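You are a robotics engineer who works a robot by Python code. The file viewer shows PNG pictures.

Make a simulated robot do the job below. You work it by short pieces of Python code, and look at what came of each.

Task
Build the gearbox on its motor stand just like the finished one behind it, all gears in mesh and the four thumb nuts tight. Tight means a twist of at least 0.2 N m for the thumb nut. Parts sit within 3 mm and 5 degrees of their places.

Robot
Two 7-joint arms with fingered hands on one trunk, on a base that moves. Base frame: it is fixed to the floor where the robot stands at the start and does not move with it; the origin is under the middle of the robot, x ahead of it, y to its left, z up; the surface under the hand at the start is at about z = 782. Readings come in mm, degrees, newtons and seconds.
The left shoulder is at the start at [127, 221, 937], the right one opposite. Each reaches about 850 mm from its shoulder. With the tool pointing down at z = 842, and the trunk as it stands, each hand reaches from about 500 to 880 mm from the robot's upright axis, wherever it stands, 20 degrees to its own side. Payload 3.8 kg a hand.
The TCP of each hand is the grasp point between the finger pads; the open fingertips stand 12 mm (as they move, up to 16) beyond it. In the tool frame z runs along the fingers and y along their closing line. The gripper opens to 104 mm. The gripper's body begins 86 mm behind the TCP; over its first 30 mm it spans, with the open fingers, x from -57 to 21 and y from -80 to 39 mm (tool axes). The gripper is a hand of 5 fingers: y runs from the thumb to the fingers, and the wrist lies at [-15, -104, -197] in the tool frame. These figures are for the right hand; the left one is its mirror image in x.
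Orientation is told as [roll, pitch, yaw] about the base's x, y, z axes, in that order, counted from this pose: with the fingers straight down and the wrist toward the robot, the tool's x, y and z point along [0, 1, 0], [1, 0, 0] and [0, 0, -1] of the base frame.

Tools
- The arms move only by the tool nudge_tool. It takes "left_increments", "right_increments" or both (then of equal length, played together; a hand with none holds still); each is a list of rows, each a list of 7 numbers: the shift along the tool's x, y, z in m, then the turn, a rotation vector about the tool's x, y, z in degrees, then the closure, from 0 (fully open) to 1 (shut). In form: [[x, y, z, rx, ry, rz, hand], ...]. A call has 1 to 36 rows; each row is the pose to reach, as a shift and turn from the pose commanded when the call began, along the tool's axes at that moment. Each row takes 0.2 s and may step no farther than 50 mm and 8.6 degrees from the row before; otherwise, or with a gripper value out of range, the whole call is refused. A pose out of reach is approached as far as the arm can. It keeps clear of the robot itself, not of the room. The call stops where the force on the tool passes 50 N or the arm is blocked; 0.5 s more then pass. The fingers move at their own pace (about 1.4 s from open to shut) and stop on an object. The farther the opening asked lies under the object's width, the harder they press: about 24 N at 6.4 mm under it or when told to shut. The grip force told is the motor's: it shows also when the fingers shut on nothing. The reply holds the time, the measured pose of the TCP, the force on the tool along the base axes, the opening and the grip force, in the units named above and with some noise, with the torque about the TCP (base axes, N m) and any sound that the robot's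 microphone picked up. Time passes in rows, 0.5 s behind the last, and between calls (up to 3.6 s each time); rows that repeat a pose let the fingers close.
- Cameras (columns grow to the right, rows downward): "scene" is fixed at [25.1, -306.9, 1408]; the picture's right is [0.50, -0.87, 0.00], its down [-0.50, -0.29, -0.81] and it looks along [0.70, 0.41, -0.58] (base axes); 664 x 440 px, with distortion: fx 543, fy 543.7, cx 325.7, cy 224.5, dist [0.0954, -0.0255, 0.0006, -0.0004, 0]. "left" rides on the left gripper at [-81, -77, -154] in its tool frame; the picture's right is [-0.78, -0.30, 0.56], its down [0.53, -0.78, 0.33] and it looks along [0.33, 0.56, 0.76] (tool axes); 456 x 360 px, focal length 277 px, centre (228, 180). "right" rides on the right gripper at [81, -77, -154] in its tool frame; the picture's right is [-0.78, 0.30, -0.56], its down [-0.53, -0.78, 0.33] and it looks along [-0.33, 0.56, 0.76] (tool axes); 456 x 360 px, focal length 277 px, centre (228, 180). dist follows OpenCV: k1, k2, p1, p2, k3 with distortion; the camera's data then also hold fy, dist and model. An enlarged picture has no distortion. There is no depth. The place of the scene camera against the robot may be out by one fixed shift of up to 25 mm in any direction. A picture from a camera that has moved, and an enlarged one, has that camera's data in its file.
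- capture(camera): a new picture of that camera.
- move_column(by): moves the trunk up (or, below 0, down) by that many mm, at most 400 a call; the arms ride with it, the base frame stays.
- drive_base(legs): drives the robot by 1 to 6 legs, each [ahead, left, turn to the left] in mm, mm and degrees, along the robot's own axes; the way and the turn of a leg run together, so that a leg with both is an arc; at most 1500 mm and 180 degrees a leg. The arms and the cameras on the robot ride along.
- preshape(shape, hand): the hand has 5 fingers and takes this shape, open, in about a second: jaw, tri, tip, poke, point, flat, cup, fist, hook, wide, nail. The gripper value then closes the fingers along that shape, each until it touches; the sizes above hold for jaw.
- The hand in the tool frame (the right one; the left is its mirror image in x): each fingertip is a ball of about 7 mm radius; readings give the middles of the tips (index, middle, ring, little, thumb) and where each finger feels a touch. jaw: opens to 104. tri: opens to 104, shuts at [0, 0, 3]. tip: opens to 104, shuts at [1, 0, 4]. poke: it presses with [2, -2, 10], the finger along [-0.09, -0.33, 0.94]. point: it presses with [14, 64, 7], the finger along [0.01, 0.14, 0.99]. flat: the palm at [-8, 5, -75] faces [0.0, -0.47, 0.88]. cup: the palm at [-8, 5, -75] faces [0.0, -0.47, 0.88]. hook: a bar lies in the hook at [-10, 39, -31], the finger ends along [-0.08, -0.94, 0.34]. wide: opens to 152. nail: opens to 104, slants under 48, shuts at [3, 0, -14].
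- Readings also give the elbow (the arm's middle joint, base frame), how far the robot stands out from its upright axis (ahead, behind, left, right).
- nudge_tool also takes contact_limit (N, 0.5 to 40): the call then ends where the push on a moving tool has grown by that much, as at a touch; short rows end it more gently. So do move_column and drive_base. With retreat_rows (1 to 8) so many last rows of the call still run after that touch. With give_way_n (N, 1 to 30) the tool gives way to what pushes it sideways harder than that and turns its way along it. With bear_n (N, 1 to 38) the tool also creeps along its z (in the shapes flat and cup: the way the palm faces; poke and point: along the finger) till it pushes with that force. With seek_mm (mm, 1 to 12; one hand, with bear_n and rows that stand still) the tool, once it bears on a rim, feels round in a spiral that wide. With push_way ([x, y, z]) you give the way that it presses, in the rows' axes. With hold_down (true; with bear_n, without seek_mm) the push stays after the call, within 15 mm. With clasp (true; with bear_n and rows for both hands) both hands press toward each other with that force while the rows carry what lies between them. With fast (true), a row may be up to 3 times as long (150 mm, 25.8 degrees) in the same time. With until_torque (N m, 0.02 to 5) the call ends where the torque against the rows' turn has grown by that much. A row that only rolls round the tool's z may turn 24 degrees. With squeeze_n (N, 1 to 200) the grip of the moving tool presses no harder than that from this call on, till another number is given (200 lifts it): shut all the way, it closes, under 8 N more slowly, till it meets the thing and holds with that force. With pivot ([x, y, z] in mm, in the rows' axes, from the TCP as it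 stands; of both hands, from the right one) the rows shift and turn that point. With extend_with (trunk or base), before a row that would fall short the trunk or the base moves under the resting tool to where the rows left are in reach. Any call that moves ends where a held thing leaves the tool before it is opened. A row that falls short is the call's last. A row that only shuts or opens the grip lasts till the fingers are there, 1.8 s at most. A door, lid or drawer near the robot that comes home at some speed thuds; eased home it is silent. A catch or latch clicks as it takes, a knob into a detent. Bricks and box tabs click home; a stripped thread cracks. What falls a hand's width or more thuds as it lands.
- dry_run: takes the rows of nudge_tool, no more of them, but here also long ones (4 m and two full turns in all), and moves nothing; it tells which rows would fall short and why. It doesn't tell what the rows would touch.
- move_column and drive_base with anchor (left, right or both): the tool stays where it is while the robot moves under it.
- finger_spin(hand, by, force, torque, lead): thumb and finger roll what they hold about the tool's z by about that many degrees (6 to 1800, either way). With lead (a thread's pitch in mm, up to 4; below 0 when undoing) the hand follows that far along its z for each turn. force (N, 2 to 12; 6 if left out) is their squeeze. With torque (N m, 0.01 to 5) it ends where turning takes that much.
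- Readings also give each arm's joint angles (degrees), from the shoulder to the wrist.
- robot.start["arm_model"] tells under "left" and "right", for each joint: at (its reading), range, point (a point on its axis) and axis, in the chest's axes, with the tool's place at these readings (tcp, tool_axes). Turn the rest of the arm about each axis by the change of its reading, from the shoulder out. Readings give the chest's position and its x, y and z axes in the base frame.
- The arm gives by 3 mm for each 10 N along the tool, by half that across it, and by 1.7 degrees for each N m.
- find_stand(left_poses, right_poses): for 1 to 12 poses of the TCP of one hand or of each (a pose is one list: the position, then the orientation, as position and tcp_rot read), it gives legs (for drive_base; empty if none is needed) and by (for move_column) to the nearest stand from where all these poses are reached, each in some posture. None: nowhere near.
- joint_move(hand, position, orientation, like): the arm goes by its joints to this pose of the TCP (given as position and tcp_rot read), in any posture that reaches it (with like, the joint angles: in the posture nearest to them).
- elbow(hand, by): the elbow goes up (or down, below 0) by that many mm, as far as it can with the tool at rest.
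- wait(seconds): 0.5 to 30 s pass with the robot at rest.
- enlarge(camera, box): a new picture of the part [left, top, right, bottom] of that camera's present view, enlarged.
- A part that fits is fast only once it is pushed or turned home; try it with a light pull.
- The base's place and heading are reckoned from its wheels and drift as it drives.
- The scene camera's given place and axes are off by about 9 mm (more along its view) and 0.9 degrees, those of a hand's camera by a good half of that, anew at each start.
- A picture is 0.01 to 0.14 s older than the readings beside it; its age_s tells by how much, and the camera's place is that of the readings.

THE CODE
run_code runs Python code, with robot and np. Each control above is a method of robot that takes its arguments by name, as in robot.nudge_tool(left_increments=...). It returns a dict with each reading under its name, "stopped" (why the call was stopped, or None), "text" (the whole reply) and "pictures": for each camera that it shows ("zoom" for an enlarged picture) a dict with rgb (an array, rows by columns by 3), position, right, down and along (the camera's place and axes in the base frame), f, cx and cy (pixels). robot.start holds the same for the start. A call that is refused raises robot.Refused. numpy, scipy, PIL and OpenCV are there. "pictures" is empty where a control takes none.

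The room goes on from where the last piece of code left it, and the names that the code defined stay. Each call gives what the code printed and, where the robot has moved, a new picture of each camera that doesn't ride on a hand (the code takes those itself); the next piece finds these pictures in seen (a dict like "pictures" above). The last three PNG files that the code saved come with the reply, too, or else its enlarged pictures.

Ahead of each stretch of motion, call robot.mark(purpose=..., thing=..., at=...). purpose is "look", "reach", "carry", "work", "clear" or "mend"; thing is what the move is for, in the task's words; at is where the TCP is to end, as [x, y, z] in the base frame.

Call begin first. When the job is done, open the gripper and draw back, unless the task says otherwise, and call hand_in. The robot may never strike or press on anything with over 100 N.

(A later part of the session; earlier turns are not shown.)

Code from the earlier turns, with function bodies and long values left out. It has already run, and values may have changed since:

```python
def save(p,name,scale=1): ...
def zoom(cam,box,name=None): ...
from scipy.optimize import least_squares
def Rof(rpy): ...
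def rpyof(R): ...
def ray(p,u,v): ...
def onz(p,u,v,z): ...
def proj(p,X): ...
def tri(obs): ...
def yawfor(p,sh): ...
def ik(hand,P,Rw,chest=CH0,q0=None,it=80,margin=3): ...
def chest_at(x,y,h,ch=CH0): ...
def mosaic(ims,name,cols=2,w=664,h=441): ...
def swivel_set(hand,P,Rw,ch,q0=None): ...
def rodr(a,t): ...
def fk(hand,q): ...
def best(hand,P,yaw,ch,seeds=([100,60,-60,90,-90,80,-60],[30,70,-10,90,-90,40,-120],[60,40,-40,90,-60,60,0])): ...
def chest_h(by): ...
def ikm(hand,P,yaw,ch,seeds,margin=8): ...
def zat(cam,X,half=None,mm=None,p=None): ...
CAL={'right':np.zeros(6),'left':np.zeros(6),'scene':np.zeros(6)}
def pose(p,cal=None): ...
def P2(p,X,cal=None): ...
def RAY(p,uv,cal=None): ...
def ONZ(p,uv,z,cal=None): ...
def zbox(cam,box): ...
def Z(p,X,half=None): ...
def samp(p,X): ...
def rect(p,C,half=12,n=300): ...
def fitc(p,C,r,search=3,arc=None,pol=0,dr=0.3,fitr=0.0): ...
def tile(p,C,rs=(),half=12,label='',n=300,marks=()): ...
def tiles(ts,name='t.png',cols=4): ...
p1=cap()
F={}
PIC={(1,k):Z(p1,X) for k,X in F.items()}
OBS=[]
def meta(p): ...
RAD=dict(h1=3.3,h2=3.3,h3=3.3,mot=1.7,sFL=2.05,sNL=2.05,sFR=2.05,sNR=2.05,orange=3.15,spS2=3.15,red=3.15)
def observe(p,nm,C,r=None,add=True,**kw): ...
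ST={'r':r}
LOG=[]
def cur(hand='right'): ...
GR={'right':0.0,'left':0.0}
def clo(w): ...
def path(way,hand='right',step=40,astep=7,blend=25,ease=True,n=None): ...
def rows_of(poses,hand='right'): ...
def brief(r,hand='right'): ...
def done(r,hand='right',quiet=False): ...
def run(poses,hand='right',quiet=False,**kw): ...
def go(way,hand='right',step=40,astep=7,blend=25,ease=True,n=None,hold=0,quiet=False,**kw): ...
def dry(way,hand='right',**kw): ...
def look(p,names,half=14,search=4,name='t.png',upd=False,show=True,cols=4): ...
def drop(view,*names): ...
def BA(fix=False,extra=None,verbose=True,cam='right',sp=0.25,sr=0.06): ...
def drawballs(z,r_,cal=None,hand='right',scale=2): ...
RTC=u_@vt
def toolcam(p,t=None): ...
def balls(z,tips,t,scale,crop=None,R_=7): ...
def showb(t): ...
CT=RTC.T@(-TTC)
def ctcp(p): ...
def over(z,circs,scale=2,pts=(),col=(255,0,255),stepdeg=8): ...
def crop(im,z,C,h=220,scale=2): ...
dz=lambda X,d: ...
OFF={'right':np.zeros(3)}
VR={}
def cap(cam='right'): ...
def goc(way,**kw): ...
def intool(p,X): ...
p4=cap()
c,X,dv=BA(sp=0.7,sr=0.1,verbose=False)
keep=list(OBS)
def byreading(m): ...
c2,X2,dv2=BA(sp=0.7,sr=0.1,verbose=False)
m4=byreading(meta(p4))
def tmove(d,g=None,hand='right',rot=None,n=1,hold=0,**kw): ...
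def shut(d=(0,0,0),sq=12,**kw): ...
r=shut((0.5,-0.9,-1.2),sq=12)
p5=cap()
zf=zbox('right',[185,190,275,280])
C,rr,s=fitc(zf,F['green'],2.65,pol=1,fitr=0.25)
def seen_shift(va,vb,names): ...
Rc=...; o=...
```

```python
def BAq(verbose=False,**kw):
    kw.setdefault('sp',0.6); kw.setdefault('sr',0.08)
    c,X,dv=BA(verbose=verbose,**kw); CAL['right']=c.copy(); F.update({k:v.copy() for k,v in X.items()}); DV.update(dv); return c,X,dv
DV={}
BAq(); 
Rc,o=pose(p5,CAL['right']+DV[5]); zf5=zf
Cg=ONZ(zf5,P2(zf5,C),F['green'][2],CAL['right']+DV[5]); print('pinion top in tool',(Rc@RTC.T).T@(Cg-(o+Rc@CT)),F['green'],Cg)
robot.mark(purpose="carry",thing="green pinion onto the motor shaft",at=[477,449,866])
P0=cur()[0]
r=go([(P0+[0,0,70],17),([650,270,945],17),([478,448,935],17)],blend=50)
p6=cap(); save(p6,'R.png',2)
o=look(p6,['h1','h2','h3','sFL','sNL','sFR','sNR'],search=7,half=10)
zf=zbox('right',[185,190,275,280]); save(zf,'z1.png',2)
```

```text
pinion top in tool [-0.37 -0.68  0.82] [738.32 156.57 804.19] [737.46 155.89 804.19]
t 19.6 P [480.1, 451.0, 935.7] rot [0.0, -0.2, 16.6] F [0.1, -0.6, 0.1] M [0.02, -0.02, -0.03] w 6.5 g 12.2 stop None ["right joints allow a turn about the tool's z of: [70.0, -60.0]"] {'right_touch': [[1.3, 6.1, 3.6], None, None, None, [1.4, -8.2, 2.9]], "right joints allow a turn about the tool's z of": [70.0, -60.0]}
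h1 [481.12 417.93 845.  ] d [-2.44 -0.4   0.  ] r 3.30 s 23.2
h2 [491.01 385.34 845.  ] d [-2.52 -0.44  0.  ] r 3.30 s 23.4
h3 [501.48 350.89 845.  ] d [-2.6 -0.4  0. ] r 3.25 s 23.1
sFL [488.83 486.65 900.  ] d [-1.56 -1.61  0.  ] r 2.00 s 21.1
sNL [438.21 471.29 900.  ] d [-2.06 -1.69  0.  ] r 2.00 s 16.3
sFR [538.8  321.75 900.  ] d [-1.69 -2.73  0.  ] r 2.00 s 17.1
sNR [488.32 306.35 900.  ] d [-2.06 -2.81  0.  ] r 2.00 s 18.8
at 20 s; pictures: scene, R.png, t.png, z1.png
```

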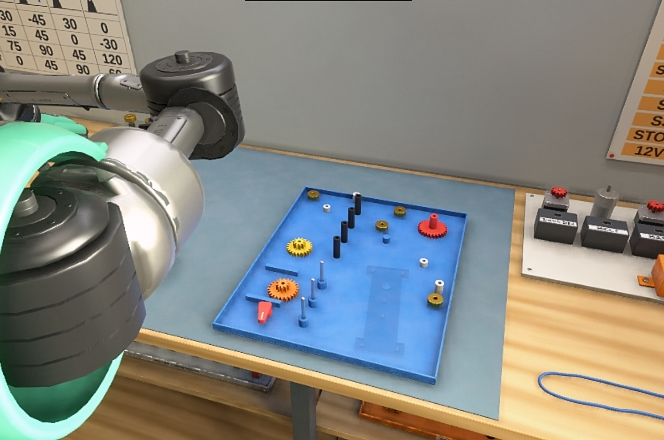

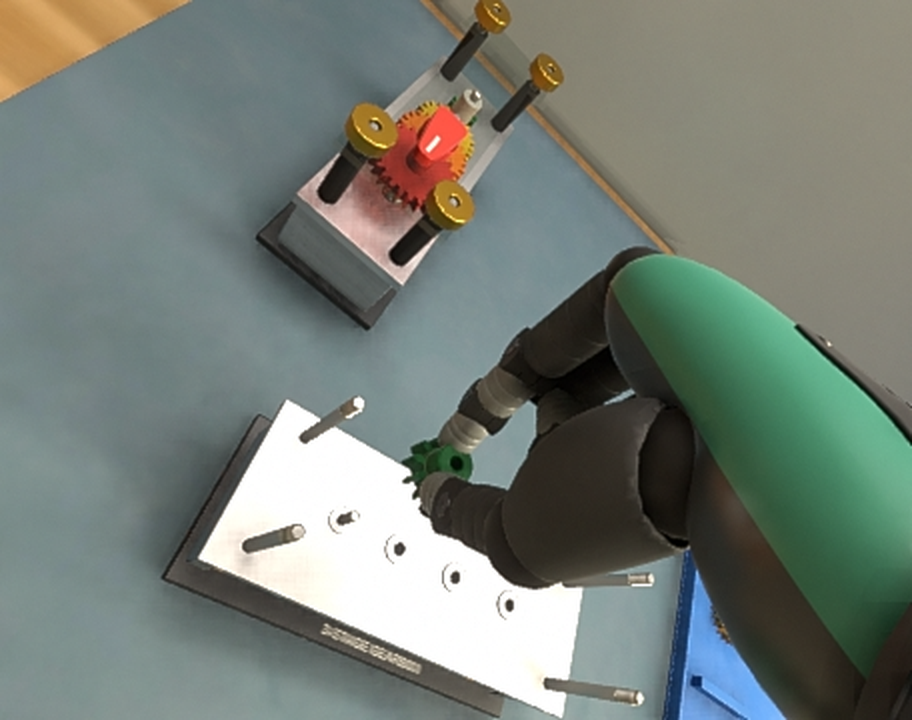

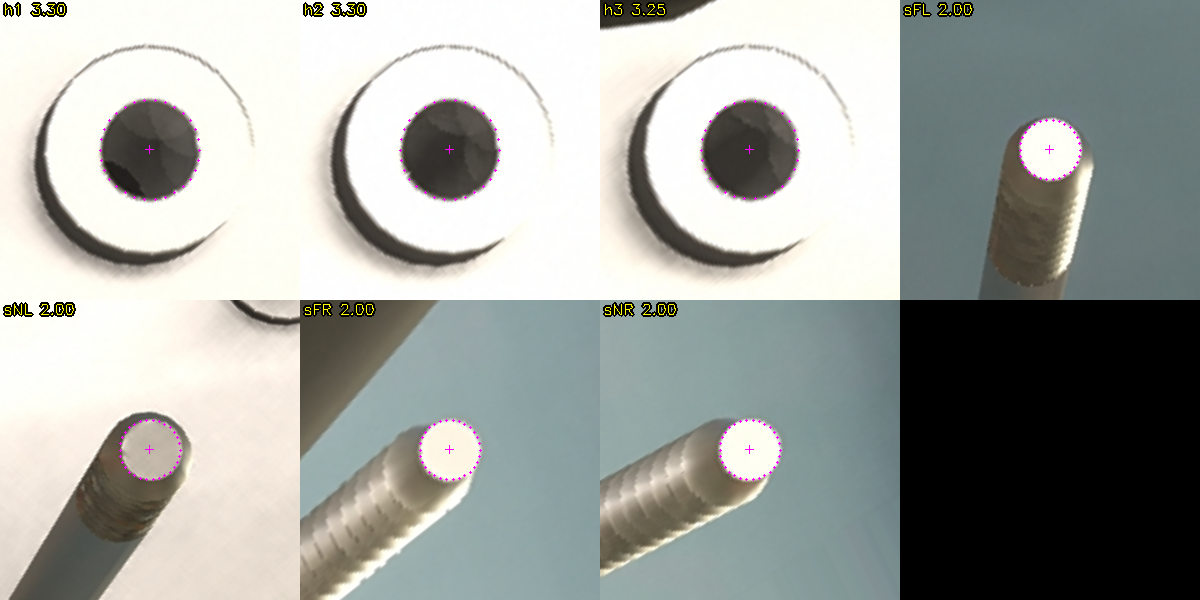

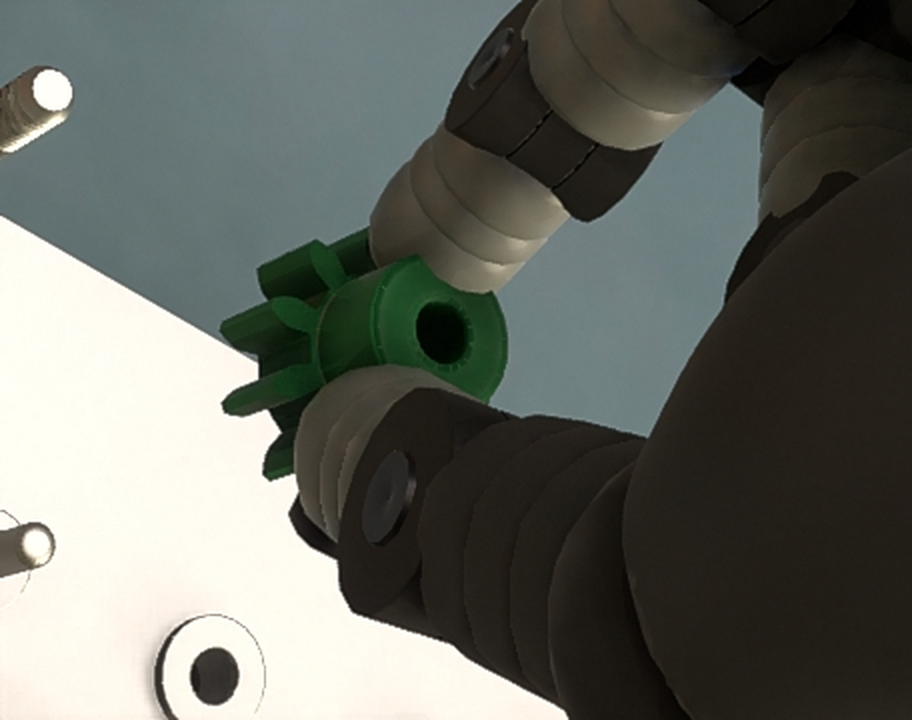

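```python
def stand_con(c,X):
    e=[]
    if all(k in X for k in('h1','h2','h3','sFL','sNL','sFR','sNR')):
        e+=[(X['h1'][2]-X['h2'][2])/.05,(X['h3'][2]-X['h2'][2])/.05]+[(X[k][2]-X['sFL'][2])/.05 for k in('sNL','sFR','sNR')]
    return e
BAq(extra=stand_con)
F['mot']=ONZ(p6,(352/2,516/2),F['h1'][2]+14)
z=Z(p6,F['mot']); PIC[6,'mot']=z
C6,r6,s=observe(z,'mot',F['mot'],r=1.6,pol=-1,search=2)
X1=ONZ(p1,(122/2,358/2),F['mot'][2]); C1,r1,s=observe(PIC[1,'mot'],'mot',X1,r=1.6,pol=-1,search=2)
tiles([tile(z,C6,[r6,2.5],half=8),tile(PIC[1,'mot'],C1,[r1,2.5],half=8)])
c,X,dv=BAq(extra=stand_con,verbose=True)
def standframe():
    a=(F['sFL']+F['sNL']-F['sFR']-F['sNR'])[:2]; a/=np.linalg.norm(a); b=np.array([a[1],-a[0]]); o=(F['sFL']+F['sNL']+F['sFR']+F['sNR'])[:2]/4
    print('yaw',np.degrees(np.arctan2(b[1],b[0])),o)
    for k in('sFL','sNL','sFR','sNR','mot','h1','h2','h3'): print(k,round((F[k][:2]-o)@a,2),round((F[k][:2]-o)@b,2),round(F[k][2],2))
standframe()
```

```text
cal [ 0.15 -0.29 -0.52 -1.09  0.03 -0.72] sd [0.26 0.14 0.28 2.01 1.87 2.34] cost 4.6 n 39
   green [738.97 157.2  804.25] sd [1.5  1.6  2.93] 3
   h1 [482.14 418.73 846.  ] sd [1.67 1.53 2.99] 2
   h2 [492.34 386.35 846.  ] sd [1.74 1.53 2.99] 2
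   h3 [503.15 352.08 846.  ] sd [1.83 1.55 2.99] 2
   mot [472.56 449.17 859.73] sd [1.62 1.55 2.97] 2
   nutA [832.66 188.9  799.35] sd [1.6  1.51 2.92] 4
   nutC [804.03  18.52 799.57] sd [2.2  2.42 3.14] 2
   nutD [ 659.97 -144.17  798.  ] sd [ 2.97 20.16 15.  ] 1
   orange [563.6   84.27 805.  ] sd [ 7.1   8.95 15.  ] 1
   red [849.72 -68.93 820.  ] sd [17.31 14.68 15.  ] 1
   sFL [487.69 487.58 903.24] sd [1.6  1.55 2.87] 2
   sFR [538.64 325.81 903.24] sd [1.89 1.55 2.87] 2
   sNL [438.16 472.01 903.24] sd [1.56 1.63 2.87] 2
   sNR [489.14 310.18 903.24] sd [1.88 1.59 2.87] 2
   sl1 [832.2   81.27 825.  ] sd [10.45 10.15 15.  ] 1
   sl3 [735.82  63.93 828.87] sd [1.76 1.97 2.88] 4
   spS1 [810.15 142.28 794.  ] sd [ 8.4   6.33 15.  ] 1
   spS2 [745.51 -94.46 794.  ] sd [13.06 14.67 15.  ] 1
   spT1 [867.14 104.18 804.  ] sd [11.45  8.38 15.  ] 1
   spT2 [ 690.55 -140.45  804.  ] sd [ 3.81 20.35 15.  ] 1
   yellow [672.46 122.95 806.28] sd [1.61 2.4  4.35] 2
  worst [('mot', 1, [-0.4, 0.5]), ('sFL', 1, [0.3, -0.5]), ('mot', 6, [0.3, -0.5]), ('sFL', 6, [-0.2, 0.5])]
  views {1: [-0.03, -0.03, 0.04, -0.16, 0.05, -0.21], 2: [-0.0, -0.0, -0.01, -0.11, 0.01, -0.01], 3: [-0.03, -0.0, 0.01, -0.04, 0.62, -0.38], 4: [-0.0, 0.03, -0.0, 0.33, -0.07, -0.18], 5: [0.03, -0.02, -0.0, -0.18, -0.48, 0.58], 6: [0.04, 0.03, -0.05, 0.14, -0.1, 0.21]}
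yaw 17.483334491859527 [488.4  398.89]
sFL 84.8 25.96 903.24
sNL 84.83 -25.96 903.24
sFR -84.8 25.95 903.24
sNR -84.84 -25.95 903.24
mot 52.71 -0.01 859.73
h1 20.8 -0.01 846.0
h2 -13.15 -0.02 846.0
h3 -49.08 -0.0 846.0
at 20 s; pictures: t.png
```

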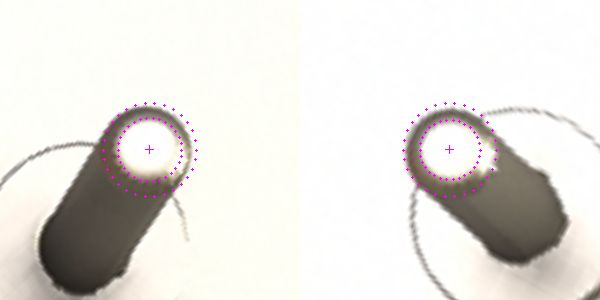

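```python
SM=dict(sFL=(85,26,57.35),sNL=(85,-26,57.35),sFR=(-85,26,57.35),sNR=(-85,-26,57.35),mot=(52.83,0,13.75),h1=(20.83,0,0),h2=(-13.17,0,0),h3=(-49.17,0,0))
SF=dict(o=np.array([488.4,398.89,846.0]),yaw=17.48)
def SW(a,b=0,h=0):
    y=np.radians(SF['yaw']); return SF['o']+a*np.array([-np.sin(y),np.cos(y),0])+b*np.array([np.cos(y),np.sin(y),0])+[0,0,h]
def WS(X):
    y=np.radians(SF['yaw']); d=np.array(X)-SF['o']; return np.array([d@[-np.sin(y),np.cos(y),0],d@[np.cos(y),np.sin(y),0],d[2]])
def stand_con(c,X):
    e=[]
    if all(k in X for k in SM):
        e+=[(X['h1'][2]-X['h2'][2])/.05,(X['h3'][2]-X['h2'][2])/.05]+[(X[k][2]-X['sFL'][2])/.05 for k in('sNL','sFR','sNR')]
        e+=[(np.linalg.norm(X['sFL']-X['sFR'])-170)/.05,(np.linalg.norm(X['sNL']-X['sNR'])-170)/.05]
    return e
c,X,dv=BAq(extra=stand_con); print(c); standframe()
SF['o']=np.r_[(F['sFL']+F['sNL']+F['sFR']+F['sNR'])[:2]/4,F['h1'][2]]
Rc,o=pose(p5,CAL['right']+DV[5]); C5,_,_=fitc(zf5,F['green'],2.65,pol=1,fitr=0.25)
Cg=ONZ(zf5,P2(zf5,C5),F['green'][2],CAL['right']+DV[5]); print('pinion top in tool',(Rc@RTC.T).T@(Cg-(o+Rc@CT)),F['green'])
RAD['mot']=1.6
for k in('sFL','sNL','sFR','sNR'): RAD[k]=2.0
def fixed(p,dv):
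    """copy of picture with the pose corrected (so that no further correction applies)"""
    Rc,o=pose(p,CAL[p['cam']]+dv); q=dict(p); q.update(position=o,right=Rc[:,0],down=Rc[:,1],along=Rc[:,2],cam='tool',src=p['cam']); return q
LOC={}
def locate(p,names=('sFL','sNL','sFR','sNR','h1','h2','h3'),smin=12,search=3,show=False,pts=None,verbose=True):
    obs=[];ts=[]
    for k in names:
        X=SW(*SM[k]); uv=P2(p,X)
        if not(8<uv[0]<448 and 8<uv[1]<352): continue
        z=Z(p,X); C,rr,s=fitc(z,X,RAD[k],search=search,pol=POL.get(k,1 if k[0]=='h' else -1),fitr=0.1 if k in POL else 0)
        ts.append(tile(z,C,[rr],half=8,label='%s %.0f'%(k,s),n=200))
        if s>=smin: obs.append((k,X,meta(z),P2(z,C)))
    def res(d,det=False):
        e=[]
        for k,X,m,uv in obs: e+=list((P2(m,X,CAL[p['cam']]+d)-uv)/m['f']*np.linalg.norm(X-m['position'])/0.07)
        if det: return np.array(e).reshape(-1,2)*0.07
        return np.r_[e,d[:3]/0.12,d[3:]/1.5]
    d=least_squares(res,np.zeros(6),loss='cauchy',f_scale=3).x
    d=least_squares(res,d,loss='cauchy',f_scale=2).x
    if verbose: print('locate',d,{o[0]:round(float(np.linalg.norm(e)),2) for o,e in zip(obs,res(d,True))} if obs else 'NONE')
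    if show: tiles(ts,'loc.png',7)
    LOC[p['view']]=d
    if p['cam']=='right': OFF['right']=np.array(ST['r']['right_position'])-ctcp(fixed(p,d))[0]
    return d
POL={}
def held(p,d,r_,tz,guess=(0,-1),pol=1,search=2.5,half=None,**kw):
    """fit a level circle of the held part at tool height tz; gives world centre, tool coords, picture"""
    q=fixed(p,d); T,Rt=ctcp(q); X=T+Rt@np.array([guess[0],guess[1],tz]); z=fixed(Z(p,X,half),d)
    C,rr,s=fitc(z,X,r_,search=search,pol=pol,**kw); return C,Rt.T@(C-T),z,rr,s
d=locate(p6,names=list(SM))
C,t,z,rr,s=held(p6,d,2.65,0.4,fitr=0.25); print('pinion top',C,t,rr,s,'stand coords',WS(C))
```

```text
[ 0.18 -0.28 -0.53 -0.94  0.09 -1.07]
yaw 17.500429365154922 [488.6  398.79]
sFL 84.99 26.02 903.02
sNL 85.01 -26.02 903.02
sFR -85.0 26.02 903.01
sNR -85.0 -26.02 903.02
mot 52.83 0.01 859.39
h1 20.84 0.01 845.64
h2 -13.18 0.01 845.64
h3 -49.19 0.03 845.64
pinion top in tool [-0.35 -0.47  0.76] [738.91 157.15 804.55]
locate [ 0.01  0.04 -0.05 -0.13 -0.23  0.47] {'sFL': 0.06, 'sNL': 0.08, 'sFR': 0.04, 'sNR': 0.03, 'mot': 0.1, 'h1': 0.02, 'h2': 0.04, 'h3': 0.03}
pinion top [480.44 453.25 936.57] [ 0.16 -0.59  0.4 ] 2.5999999999999996 10.604064 stand coords [54.4   8.58 90.93]
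at 20 s; pictures: 144_zoom.png, 145_zoom.png, 146_zoom.png
```

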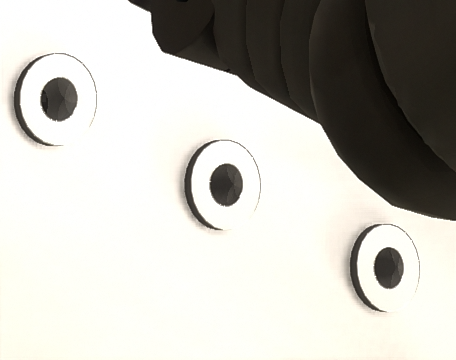

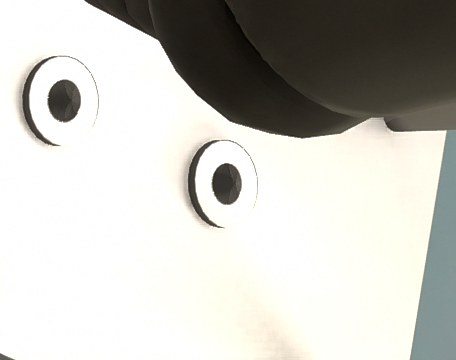

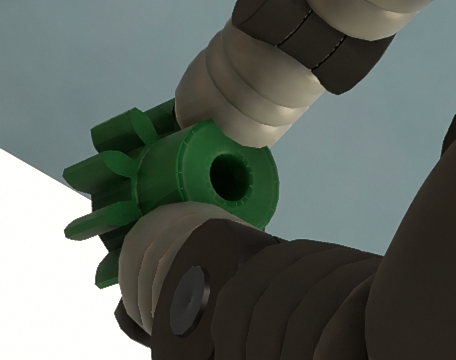

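```python
SF['yaw']=17.5; SF['o']=np.array([488.6,398.79,845.64]); d=locate(p6,names=list(SM))
TZ=0.76
C,t,z,rr,s=held(p6,d,2.6,TZ)
def wmove(dw,o=None,g=None,**kw):
    return go([(cur()[0]+dw,o,g)],**kw)
r=wmove(SW(52.83,0,13.75+17.5+4)-C,17.5,step=20)
p=cap(); d=locate(p,show=True)
C,t,z,rr,s=held(p,d,2.6,TZ); print('top in tool',t,'stand',WS(C),'rot',rpyof(ctcp(fixed(p,d))[1]))
save(zbox('right',[170,190,280,300]),'z1.png',2)
```

```text
locate [ 0.03  0.05 -0.05 -0.18 -0.16  0.44] {'sFL': 0.04, 'sNL': 0.06, 'sFR': 0.04, 'sNR': 0.01, 'mot': 0.1, 'h1': 0.0, 'h2': 0.04, 'h3': 0.04}
t 21.0 P [470.0, 448.3, 880.3] rot [0.4, 0.0, 17.6] F [-0.2, 1.2, -0.3] M [0.01, 0.0, 0.04] w 6.5 g 12.4 stop None ["right joints allow a turn about the tool's z of: [70.0, -60.0]"] {'right_touch': [[1.1, 6.4, 3.9], None, None, None, [0.4, -7.2, 3.6]], "right joints allow a turn about the tool's z of": [70.0, -60.0]}
locate [-0.06 -0.09 -0.01  1.13  0.08  0.01] {'sFL': 0.01, 'sNR': 0.02, 'h3': 0.04}
top in tool [-0.04 -0.38  0.76] stand [53.5  -1.14 35.25] rot [ 0.45  0.2  18.2 ]
at 21 s; pictures: scene, loc.png, z1.png
```

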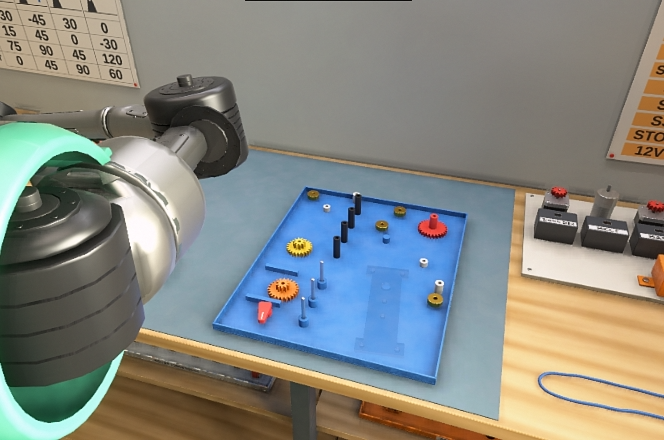

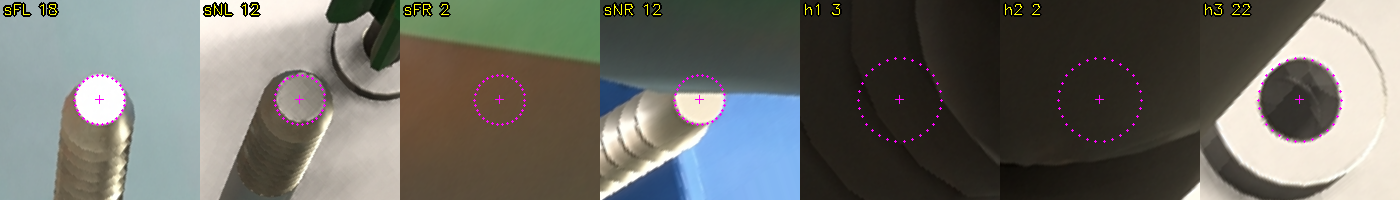

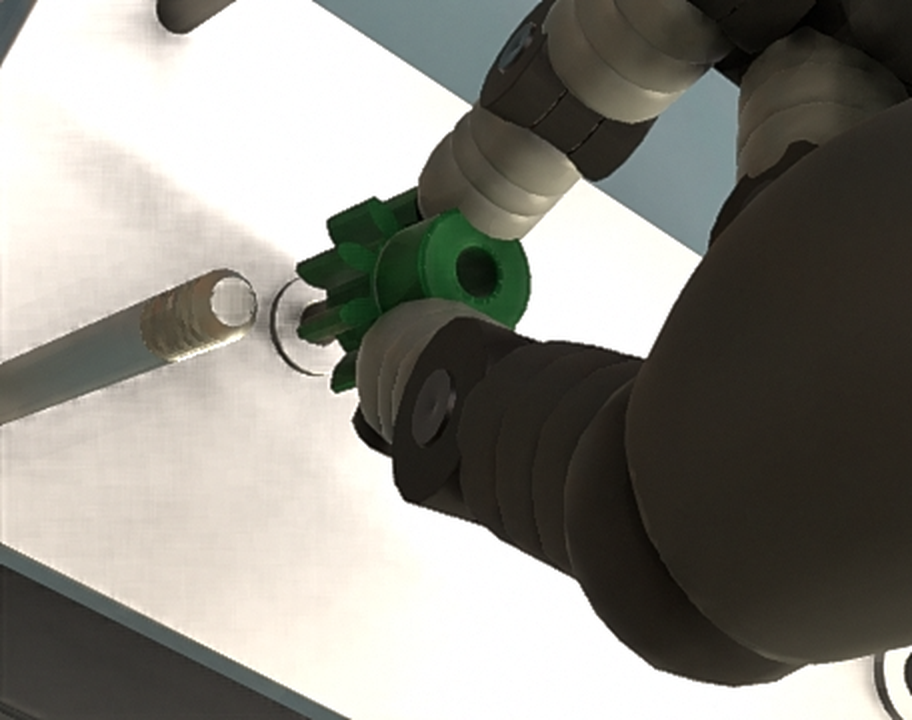

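```python
_loc=locate
def locate(p,**kw):
    kw.setdefault('smin',9); return _loc(p,**kw)
d=locate(p); C,t,z,rr,s=held(p,d,2.6,TZ); print(WS(C))
r=wmove(SW(52.83,0,13.75+17.5+1.2)-C,17.5,n=2)
p=cap(); d=locate(p,show=True)
C,t,z,rr,s=held(p,d,2.6,TZ); print('top in tool',t,'stand',WS(C),'rot',rpyof(ctcp(fixed(p,d))[1]))
```

```text
locate [-0.12 -0.03  0.02  0.99 -0.17  0.25] {'sFL': 0.07, 'sNL': 0.09, 'sNR': 0.05, 'h3': 0.07}
[53.43 -0.97 35.13]
t 21.6 P [471.5, 444.9, 877.5] rot [-0.1, 0.0, 17.5] F [0.0, -0.2, 0.2] M [0.01, 0.0, -0.05] w 6.5 g 11.6 stop None ["right joints allow a turn about the tool's z of: [70.0, -60.0]"] {'right_touch': [[0.6, 6.3, 4.2], None, None, None, [0.7, -8.0, 2.7]], "right joints allow a turn about the tool's z of": [70.0, -60.0]}
locate [ 0.09  0.01 -0.02  0.07  0.1   0.74] {'sFL': 0.02, 'sNL': 0.02, 'h3': 0.01}
top in tool [-0.06 -0.34  0.76] stand [51.41 -0.23 31.58] rot [-0.11  0.2  18.17]
at 22 s; pictures: scene, loc.png
```

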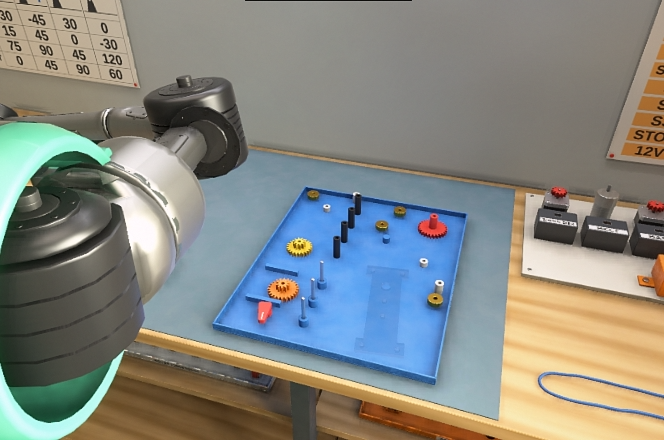

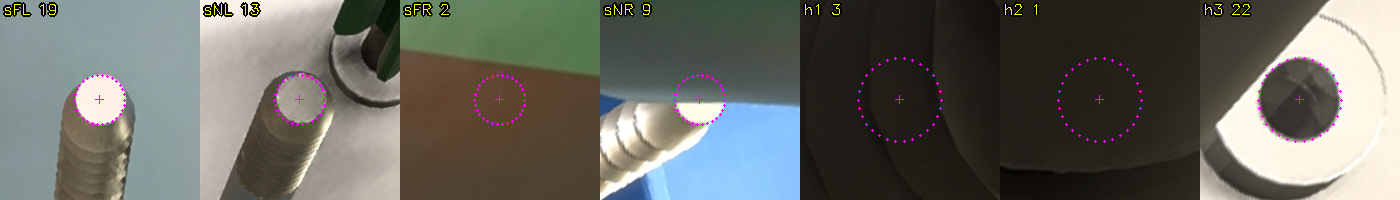

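```python
def smove(da,db,dh,g=None,n=1,hold=0,**kw):
    """pure shift in the stand's axes"""
    dw=SW(da,db,dh)-SW(0,0,0); return tmove(cur()[1].T@dw,g=g,n=n,hold=hold,**kw)
e=np.array([52.83,0,0])-WS(C)
r=smove(e[0],e[1],0)
p=cap(); d=locate(p,show=True)
C,t,z,rr,s=held(p,d,2.6,TZ); print('top in tool',t,'stand',WS(C),'rot',rpyof(ctcp(fixed(p,d))[1]))
```

```text
t 22.3 P [472.0, 446.2, 877.2] rot [-0.1, 0.0, 17.5] F [0.4, 0.5, -0.3] M [-0.04, -0.01, -0.01] w 6.5 g 11.8 stop None ["right joints allow a turn about the tool's z of: [70.0, -60.0]"] {'right_touch': [[1.2, 6.0, 3.2], None, None, None, [1.0, -8.9, 2.8]], "right joints allow a turn about the tool's z of": [70.0, -60.0]}
locate [ 0.03 -0.1   0.02  0.37 -0.71  0.85] {'sFL': 0.02, 'sNL': 0.03, 'h3': 0.01}
top in tool [-0.1  -0.35  0.76] stand [52.39 -0.31 31.84] rot [-0.09  0.18 18.17]
at 22 s; pictures: scene, loc.png
```

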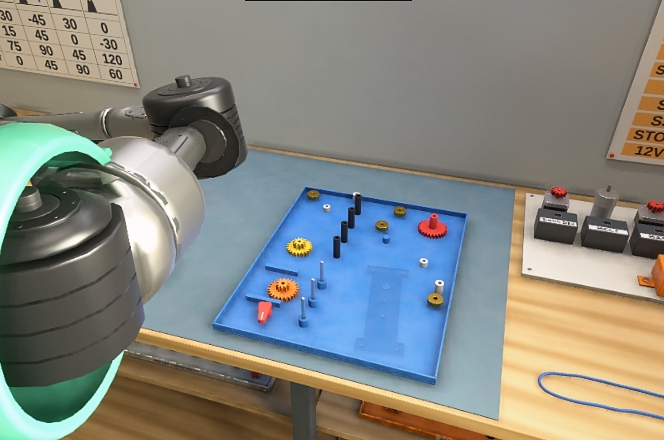

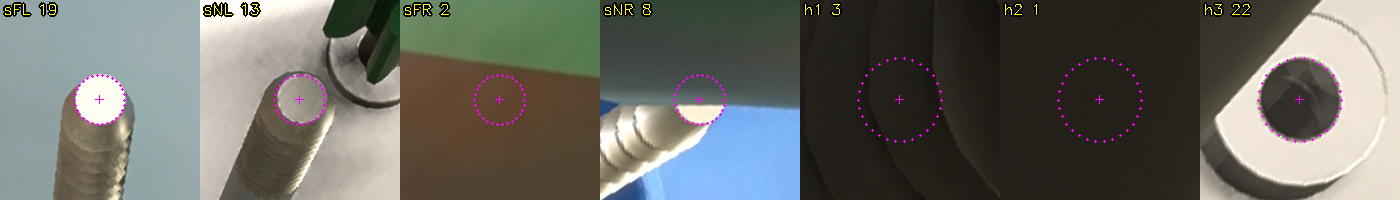

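```python
def down(dist,lat=(0,0),lim=4,per=2.0,g=None,**kw):
    """straight down (world) with the lateral fix in the first row"""
    Rt=cur()[1]; l=SW(lat[0],lat[1],0)-SW(0,0,0); n=min(35,max(1,int(np.ceil(dist/per)))); g=GR['right'] if g is None else g
    rows=[list(map(float,np.r_[Rt.T@(l+[0,0,-dist*(i+1)/n])/1000,0,0,0,g])) for i in range(n)]
    r=robot.nudge_tool(right_increments=rows,contact_limit=lim,**kw); GR['right']=g; return done(r)
r=down(15.5,(0.4,0.3),lim=4,per=1.5)
p=cap(); d=locate(p,show=True)
C,t,z,rr,s=held(p,d,2.6,TZ); print('top in tool',t,'stand',WS(C),'rot',rpyof(ctcp(fixed(p,d))[1]))
save(zbox('right',[170,190,280,300]),'z1.png',2)
```

```text
t 24.9 P [472.8, 447.6, 863.3] rot [0.0, 0.0, 17.5] F [-0.1, -1.2, 2.7] M [0.0, 0.03, 0.02] w 5.3 g 11.9 stop None ["right joints allow a turn about the tool's z of: [60.0, -60.0]"] {'right_touch': [[2.0, 6.5, 5.6], None, None, None, [0.9, -7.9, 4.0]], "right joints allow a turn about the tool's z of": [60.0, -60.0]}
locate [ 0.25 -0.04  0.03  0.44  0.8   0.31] {'sFL': 0.03, 'sNL': 0.03, 'h3': 0.02}
top in tool [ 0.37 -0.47  0.76] stand [52.98  0.53 17.94] rot [-0.03 -0.07 18.13]
at 25 s; pictures: scene, loc.png, z1.png
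```

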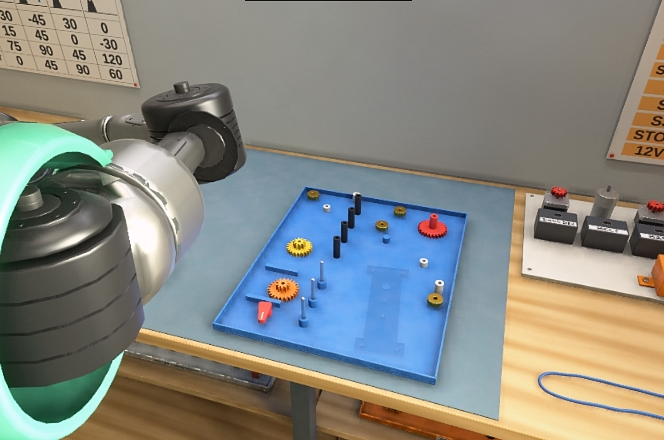

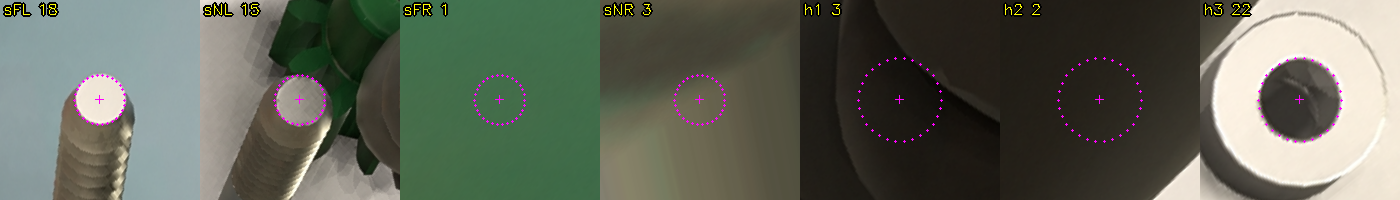

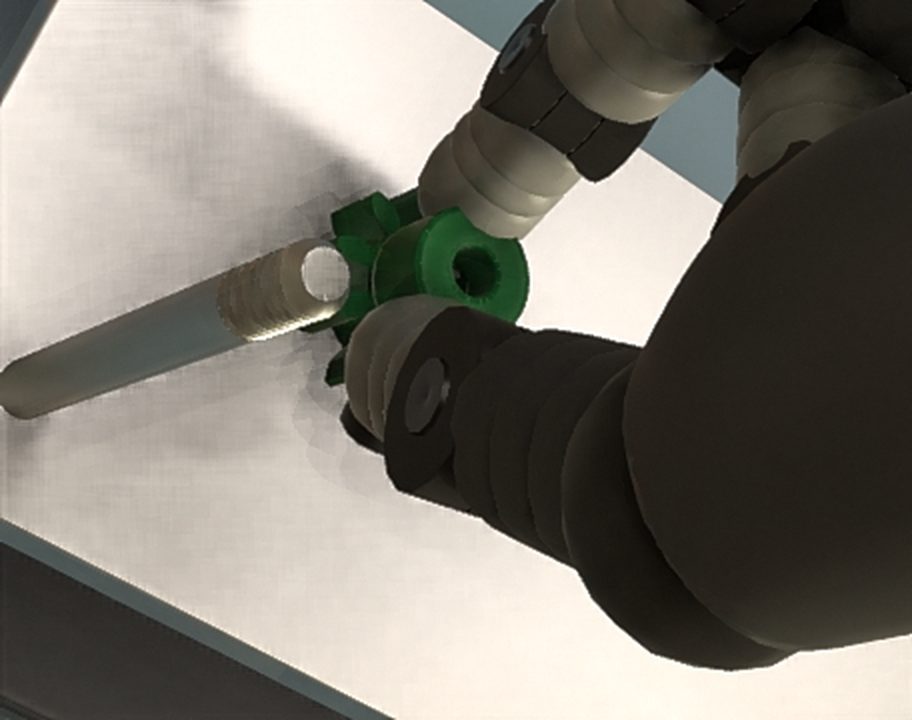

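```python
def bear(n_,rows=4,g=None,**kw):
    g=GR['right'] if g is None else g
    r=robot.nudge_tool(right_increments=[[0,0,0,0,0,0,g]]*rows,bear_n=n_,**kw); GR['right']=g; return done(r)
robot.mark(purpose="work",thing="green pinion (press home)",at=[472.8,447.6,862])
r=bear(10,4,squeeze_n=18); print(r['text'].split('chest axes')[1])
p=cap(); d=locate(p)
q=fixed(p,d); z=fixed(Z(p,SW(52.83,0,18)),d)
C,rr,s=fitc(z,SW(52.83,0,18),2.6,pol=1,search=2); 
def height_on_axis(z,C,a,b=0):
    o,dd=RAY(z,P2(z,C)); A=SW(a,b,0); t=((A-o)[:2]@dd[:2])/(dd[:2]@dd[:2]); X=o+t*dd; return WS(X)
print(height_on_axis(z,C,52.83), 'tcp',WS(ctcp(q)[0]))
save(zbox('right',[170,190,280,300]),'z1.png',2)
```

```text
t 25.9 P [471.8, 447.5, 861.7] rot [0.1, -0.4, 17.6] F [-0.4, 0.3, 9.8] M [0.03, -0.08, -0.01] w 5.7 g 18.0 stop None ["right joints allow a turn about the tool's z of: [60.0, -60.0]", 'heard: snap'] {'right_mean force': [-0.1, -0.51, 6.06], 'right_touch': [[0.3, 7.3, 6.4], None, None, None, [0.1, -7.4, 3.7]], "right joints allow a turn about the tool's z of": [60.0, -60.0]}
: [[0.8798, 0.4619, -0.112], [-0.4648, 0.8854, 0.0001], [0.0992, 0.052, 0.9937]]
heard: snap
locate [0.08 0.03 0.07 0.29 0.63 0.5 ] {'sFL': 0.06, 'sNL': 0.05, 'h3': 0.01}
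[52.98  0.15 17.75] tcp [53.26  1.26 16.91]
at 26 s; pictures: scene, z1.png
```

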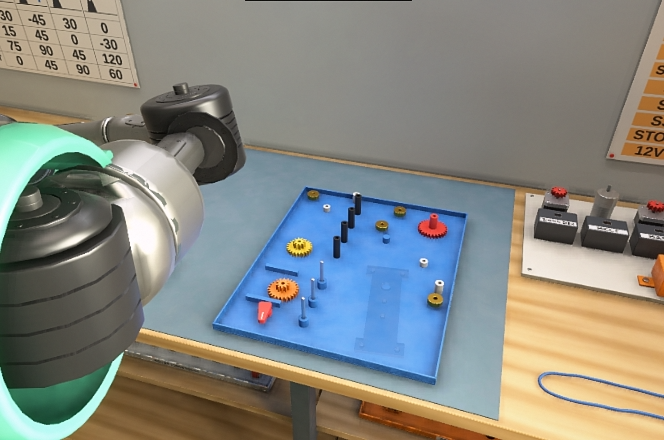

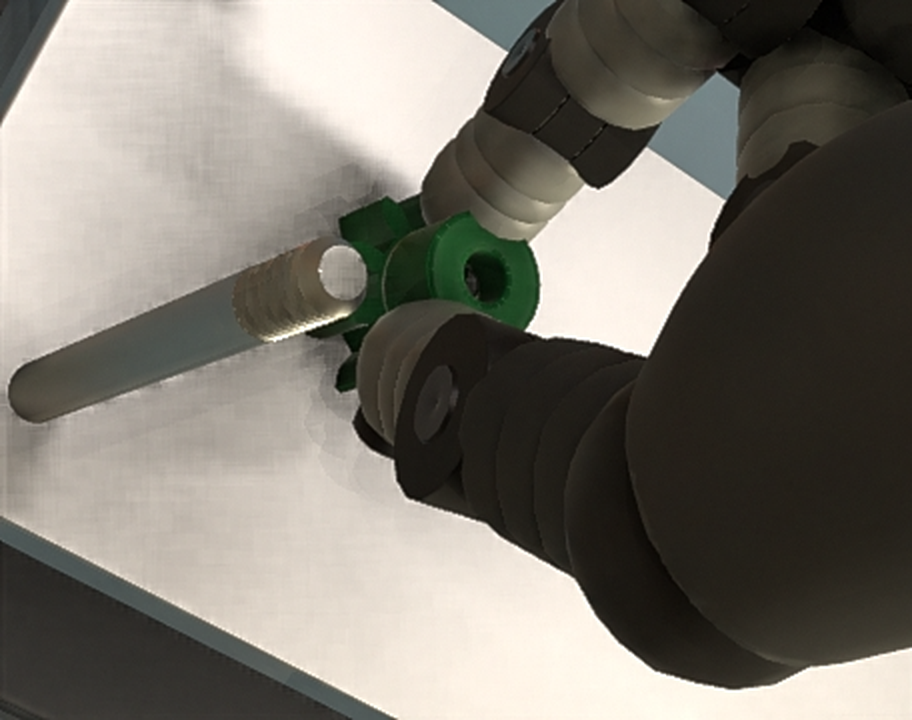

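```python
r=smove(0,0,5.5,n=3,hold=2)
p=cap(); d=locate(p); q=fixed(p,d); z=fixed(Z(p,SW(52.83,0,18)),d)
C,rr,s=fitc(z,SW(52.83,0,18),2.6,pol=1,search=2); print(height_on_axis(z,C,52.83), 'tcp',WS(ctcp(q)[0]))
```

```text
t 27.0 P [472.3, 446.2, 863.0] rot [0.1, -0.1, 17.7] F [-0.5, 0.8, 2.5] M [0.05, -0.04, -0.02] w 5.6 g 18.1 stop None ["right joints allow a turn about the tool's z of: [60.0, -60.0]"] {'right_mean force': [-1.02, 0.81, 1.77], 'right_touch': [[0.9, 6.0, 5.1], None, None, None, [0.6, -8.1, 3.3]], "right joints allow a turn about the tool's z of": [60.0, -60.0]}
locate [ 0.01 -0.    0.09  0.64  0.23 -0.12] {'sFL': 0.03, 'sNL': 0.02, 'h3': 0.01}
[52.91  0.08 17.62] tcp [52.99  1.22 17.55]
at 27 s; pictures: scene, 227_zoom.png, 228_zoom.png, 229_zoom.png
```

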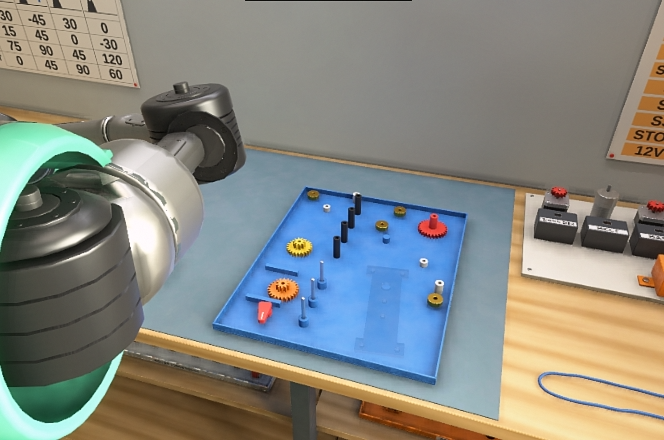

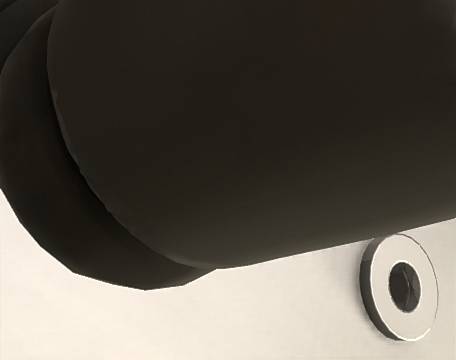

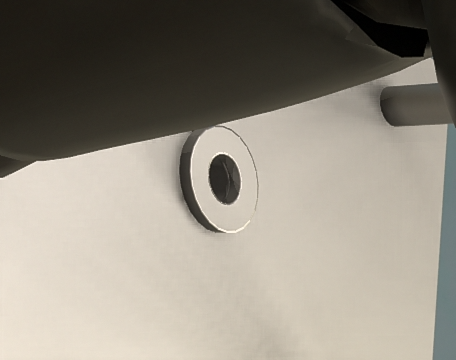

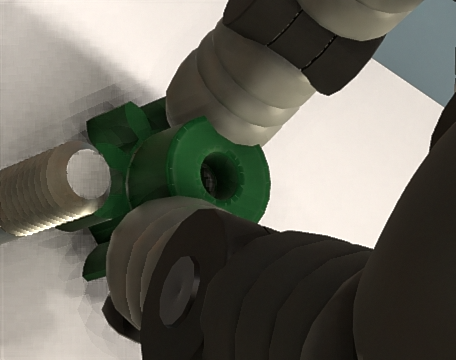

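```python
r=smove(0,0,3.5,n=2,hold=2)
p=cap(); d=locate(p); q=fixed(p,d); z=fixed(Z(p,SW(52.83,0,18)),d)
C,rr,s=fitc(z,SW(52.83,0,18),2.6,pol=1,search=2); print(height_on_axis(z,C,52.83), 'tcp',WS(ctcp(q)[0]))
save(z,'z1.png')
```

```text
t 27.9 P [473.8, 447.0, 863.3] rot [0.0, 0.0, 17.7] F [-1.1, 2.0, -4.1] M [0.0, -0.05, 0.01] w 5.4 g 18.5 stop None ["right joints allow a turn about the tool's z of: [70.0, -60.0]"] {'right_mean force': [-1.21, 1.35, -4.09], 'right_touch': [[1.3, 4.6, 4.6], None, None, None, [0.2, -7.9, 2.4]], "right joints allow a turn about the tool's z of": [70.0, -60.0]}
locate [ 0.12 -0.02  0.02  0.69 -0.62 -0.45] {'sFL': 0.02, 'sNL': 0.02, 'h3': 0.01}
[52.78 -0.06 17.36] tcp [52.31  1.46 18.6 ]
at 28 s; pictures: scene, z1.png
```

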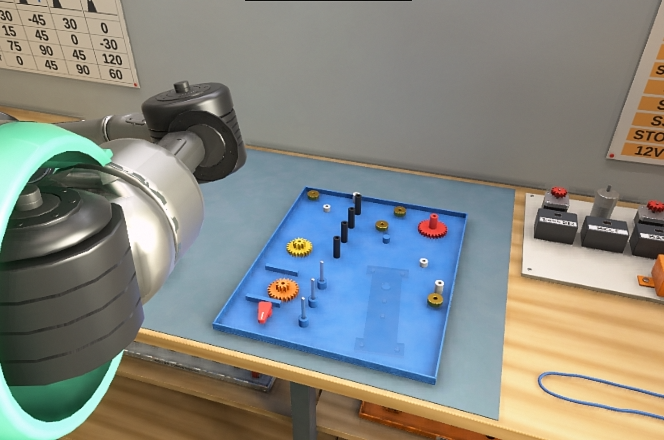

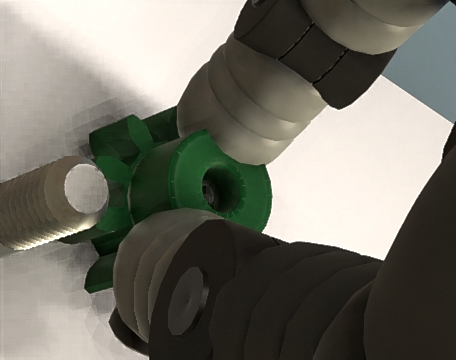

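```python
def release_and_go(way,w=26,**kw):
    P,Rm=cur(); g=clo(w)
    ps=[(P,Rm,g)]; GR['right']=g
    ps+=path(way,**kw)
    return run(ps)
F['ax1']=np.array([606.,30,840]); F['ax2']=np.array([562.,21,840]); F['ax3']=np.array([518.,12,840])
robot.mark(purpose="clear",thing="green pinion",at=[474,447,930])
r=tmove((0,0,0),g=clo(26))
robot.mark(purpose="reach",thing="first axle",at=[606,30,820])
P0=cur()[0]; way=[(P0+[0,0,80],17),([590,90,935],12),([606,30,880],12)]
dry(way,blend=45)
r=go(way,blend=45)
p=cap(); save(p,'R.png',2); pa=p
o=look(p,['ax1','ax2','orange','yellow','spS2','spT2','nutD'],search=8,half=12)
```

```text
t 30.2 P [473.4, 447.3, 863.0] rot [0.0, 0.0, 17.7] F [-0.9, -0.1, -0.5] M [-0.04, -0.02, 0.0] w 26.0 g 0.1 stop None ["right joints allow a turn about the tool's z of: [60.0, -60.0]"] {'right_mean force': [0.06, 0.6, -0.85], "right joints allow a turn about the tool's z of": [60.0, -60.0]}
every row is in reach
right fingertips at the last pose, as now bent (base frame): [[624.0, 33.0, 879.0], [602.0, 20.0, 932.0], [602.0, 3.0, 940.0], [604.0, -9.0, 946.0], [584.0, 24.0, 880.0]]
t 33.8 P [603.5, 29.5, 881.7] rot [-0.3, -0.1, 12.0] F [-0.2, 0.0, 0.2] M [-0.01, -0.02, -0.02] w 25.8 g 0.1 stop None ["right joints allow a turn about the tool's z of: [310.0, -30.0]"] {"right joints allow a turn about the tool's z of": [310.0, -30.0]}
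ax1 [606.44  34.65 840.  ] d [0.44 4.65 0.  ] r 2.00 s 13.7
ax2 [562.11  24.94 840.  ] d [0.11 3.94 0.  ] r 2.25 s 14.0
orange [563.25  84.1  805.  ] d [-0.65  0.35  0.  ] r 3.15 s 21.0
yellow [672.18 121.17 806.43] d [-0.23 -1.65  0.  ] r 3.15 s 19.2
spS2 [ 753.2  -103.33  794.  ] d [ 7.06 -8.1   0.  ] r 3.05 s 1.6
spT2 [ 687.17 -149.04  804.  ] d [-3.45 -8.02  0.  ] r 2.65 s 8.5
nutD [ 661.19 -145.08  798.  ] d [ 1.19 -0.35  0.  ] r 3.40 s 19.1
at 34 s; pictures: scene, R.png, t.png
```

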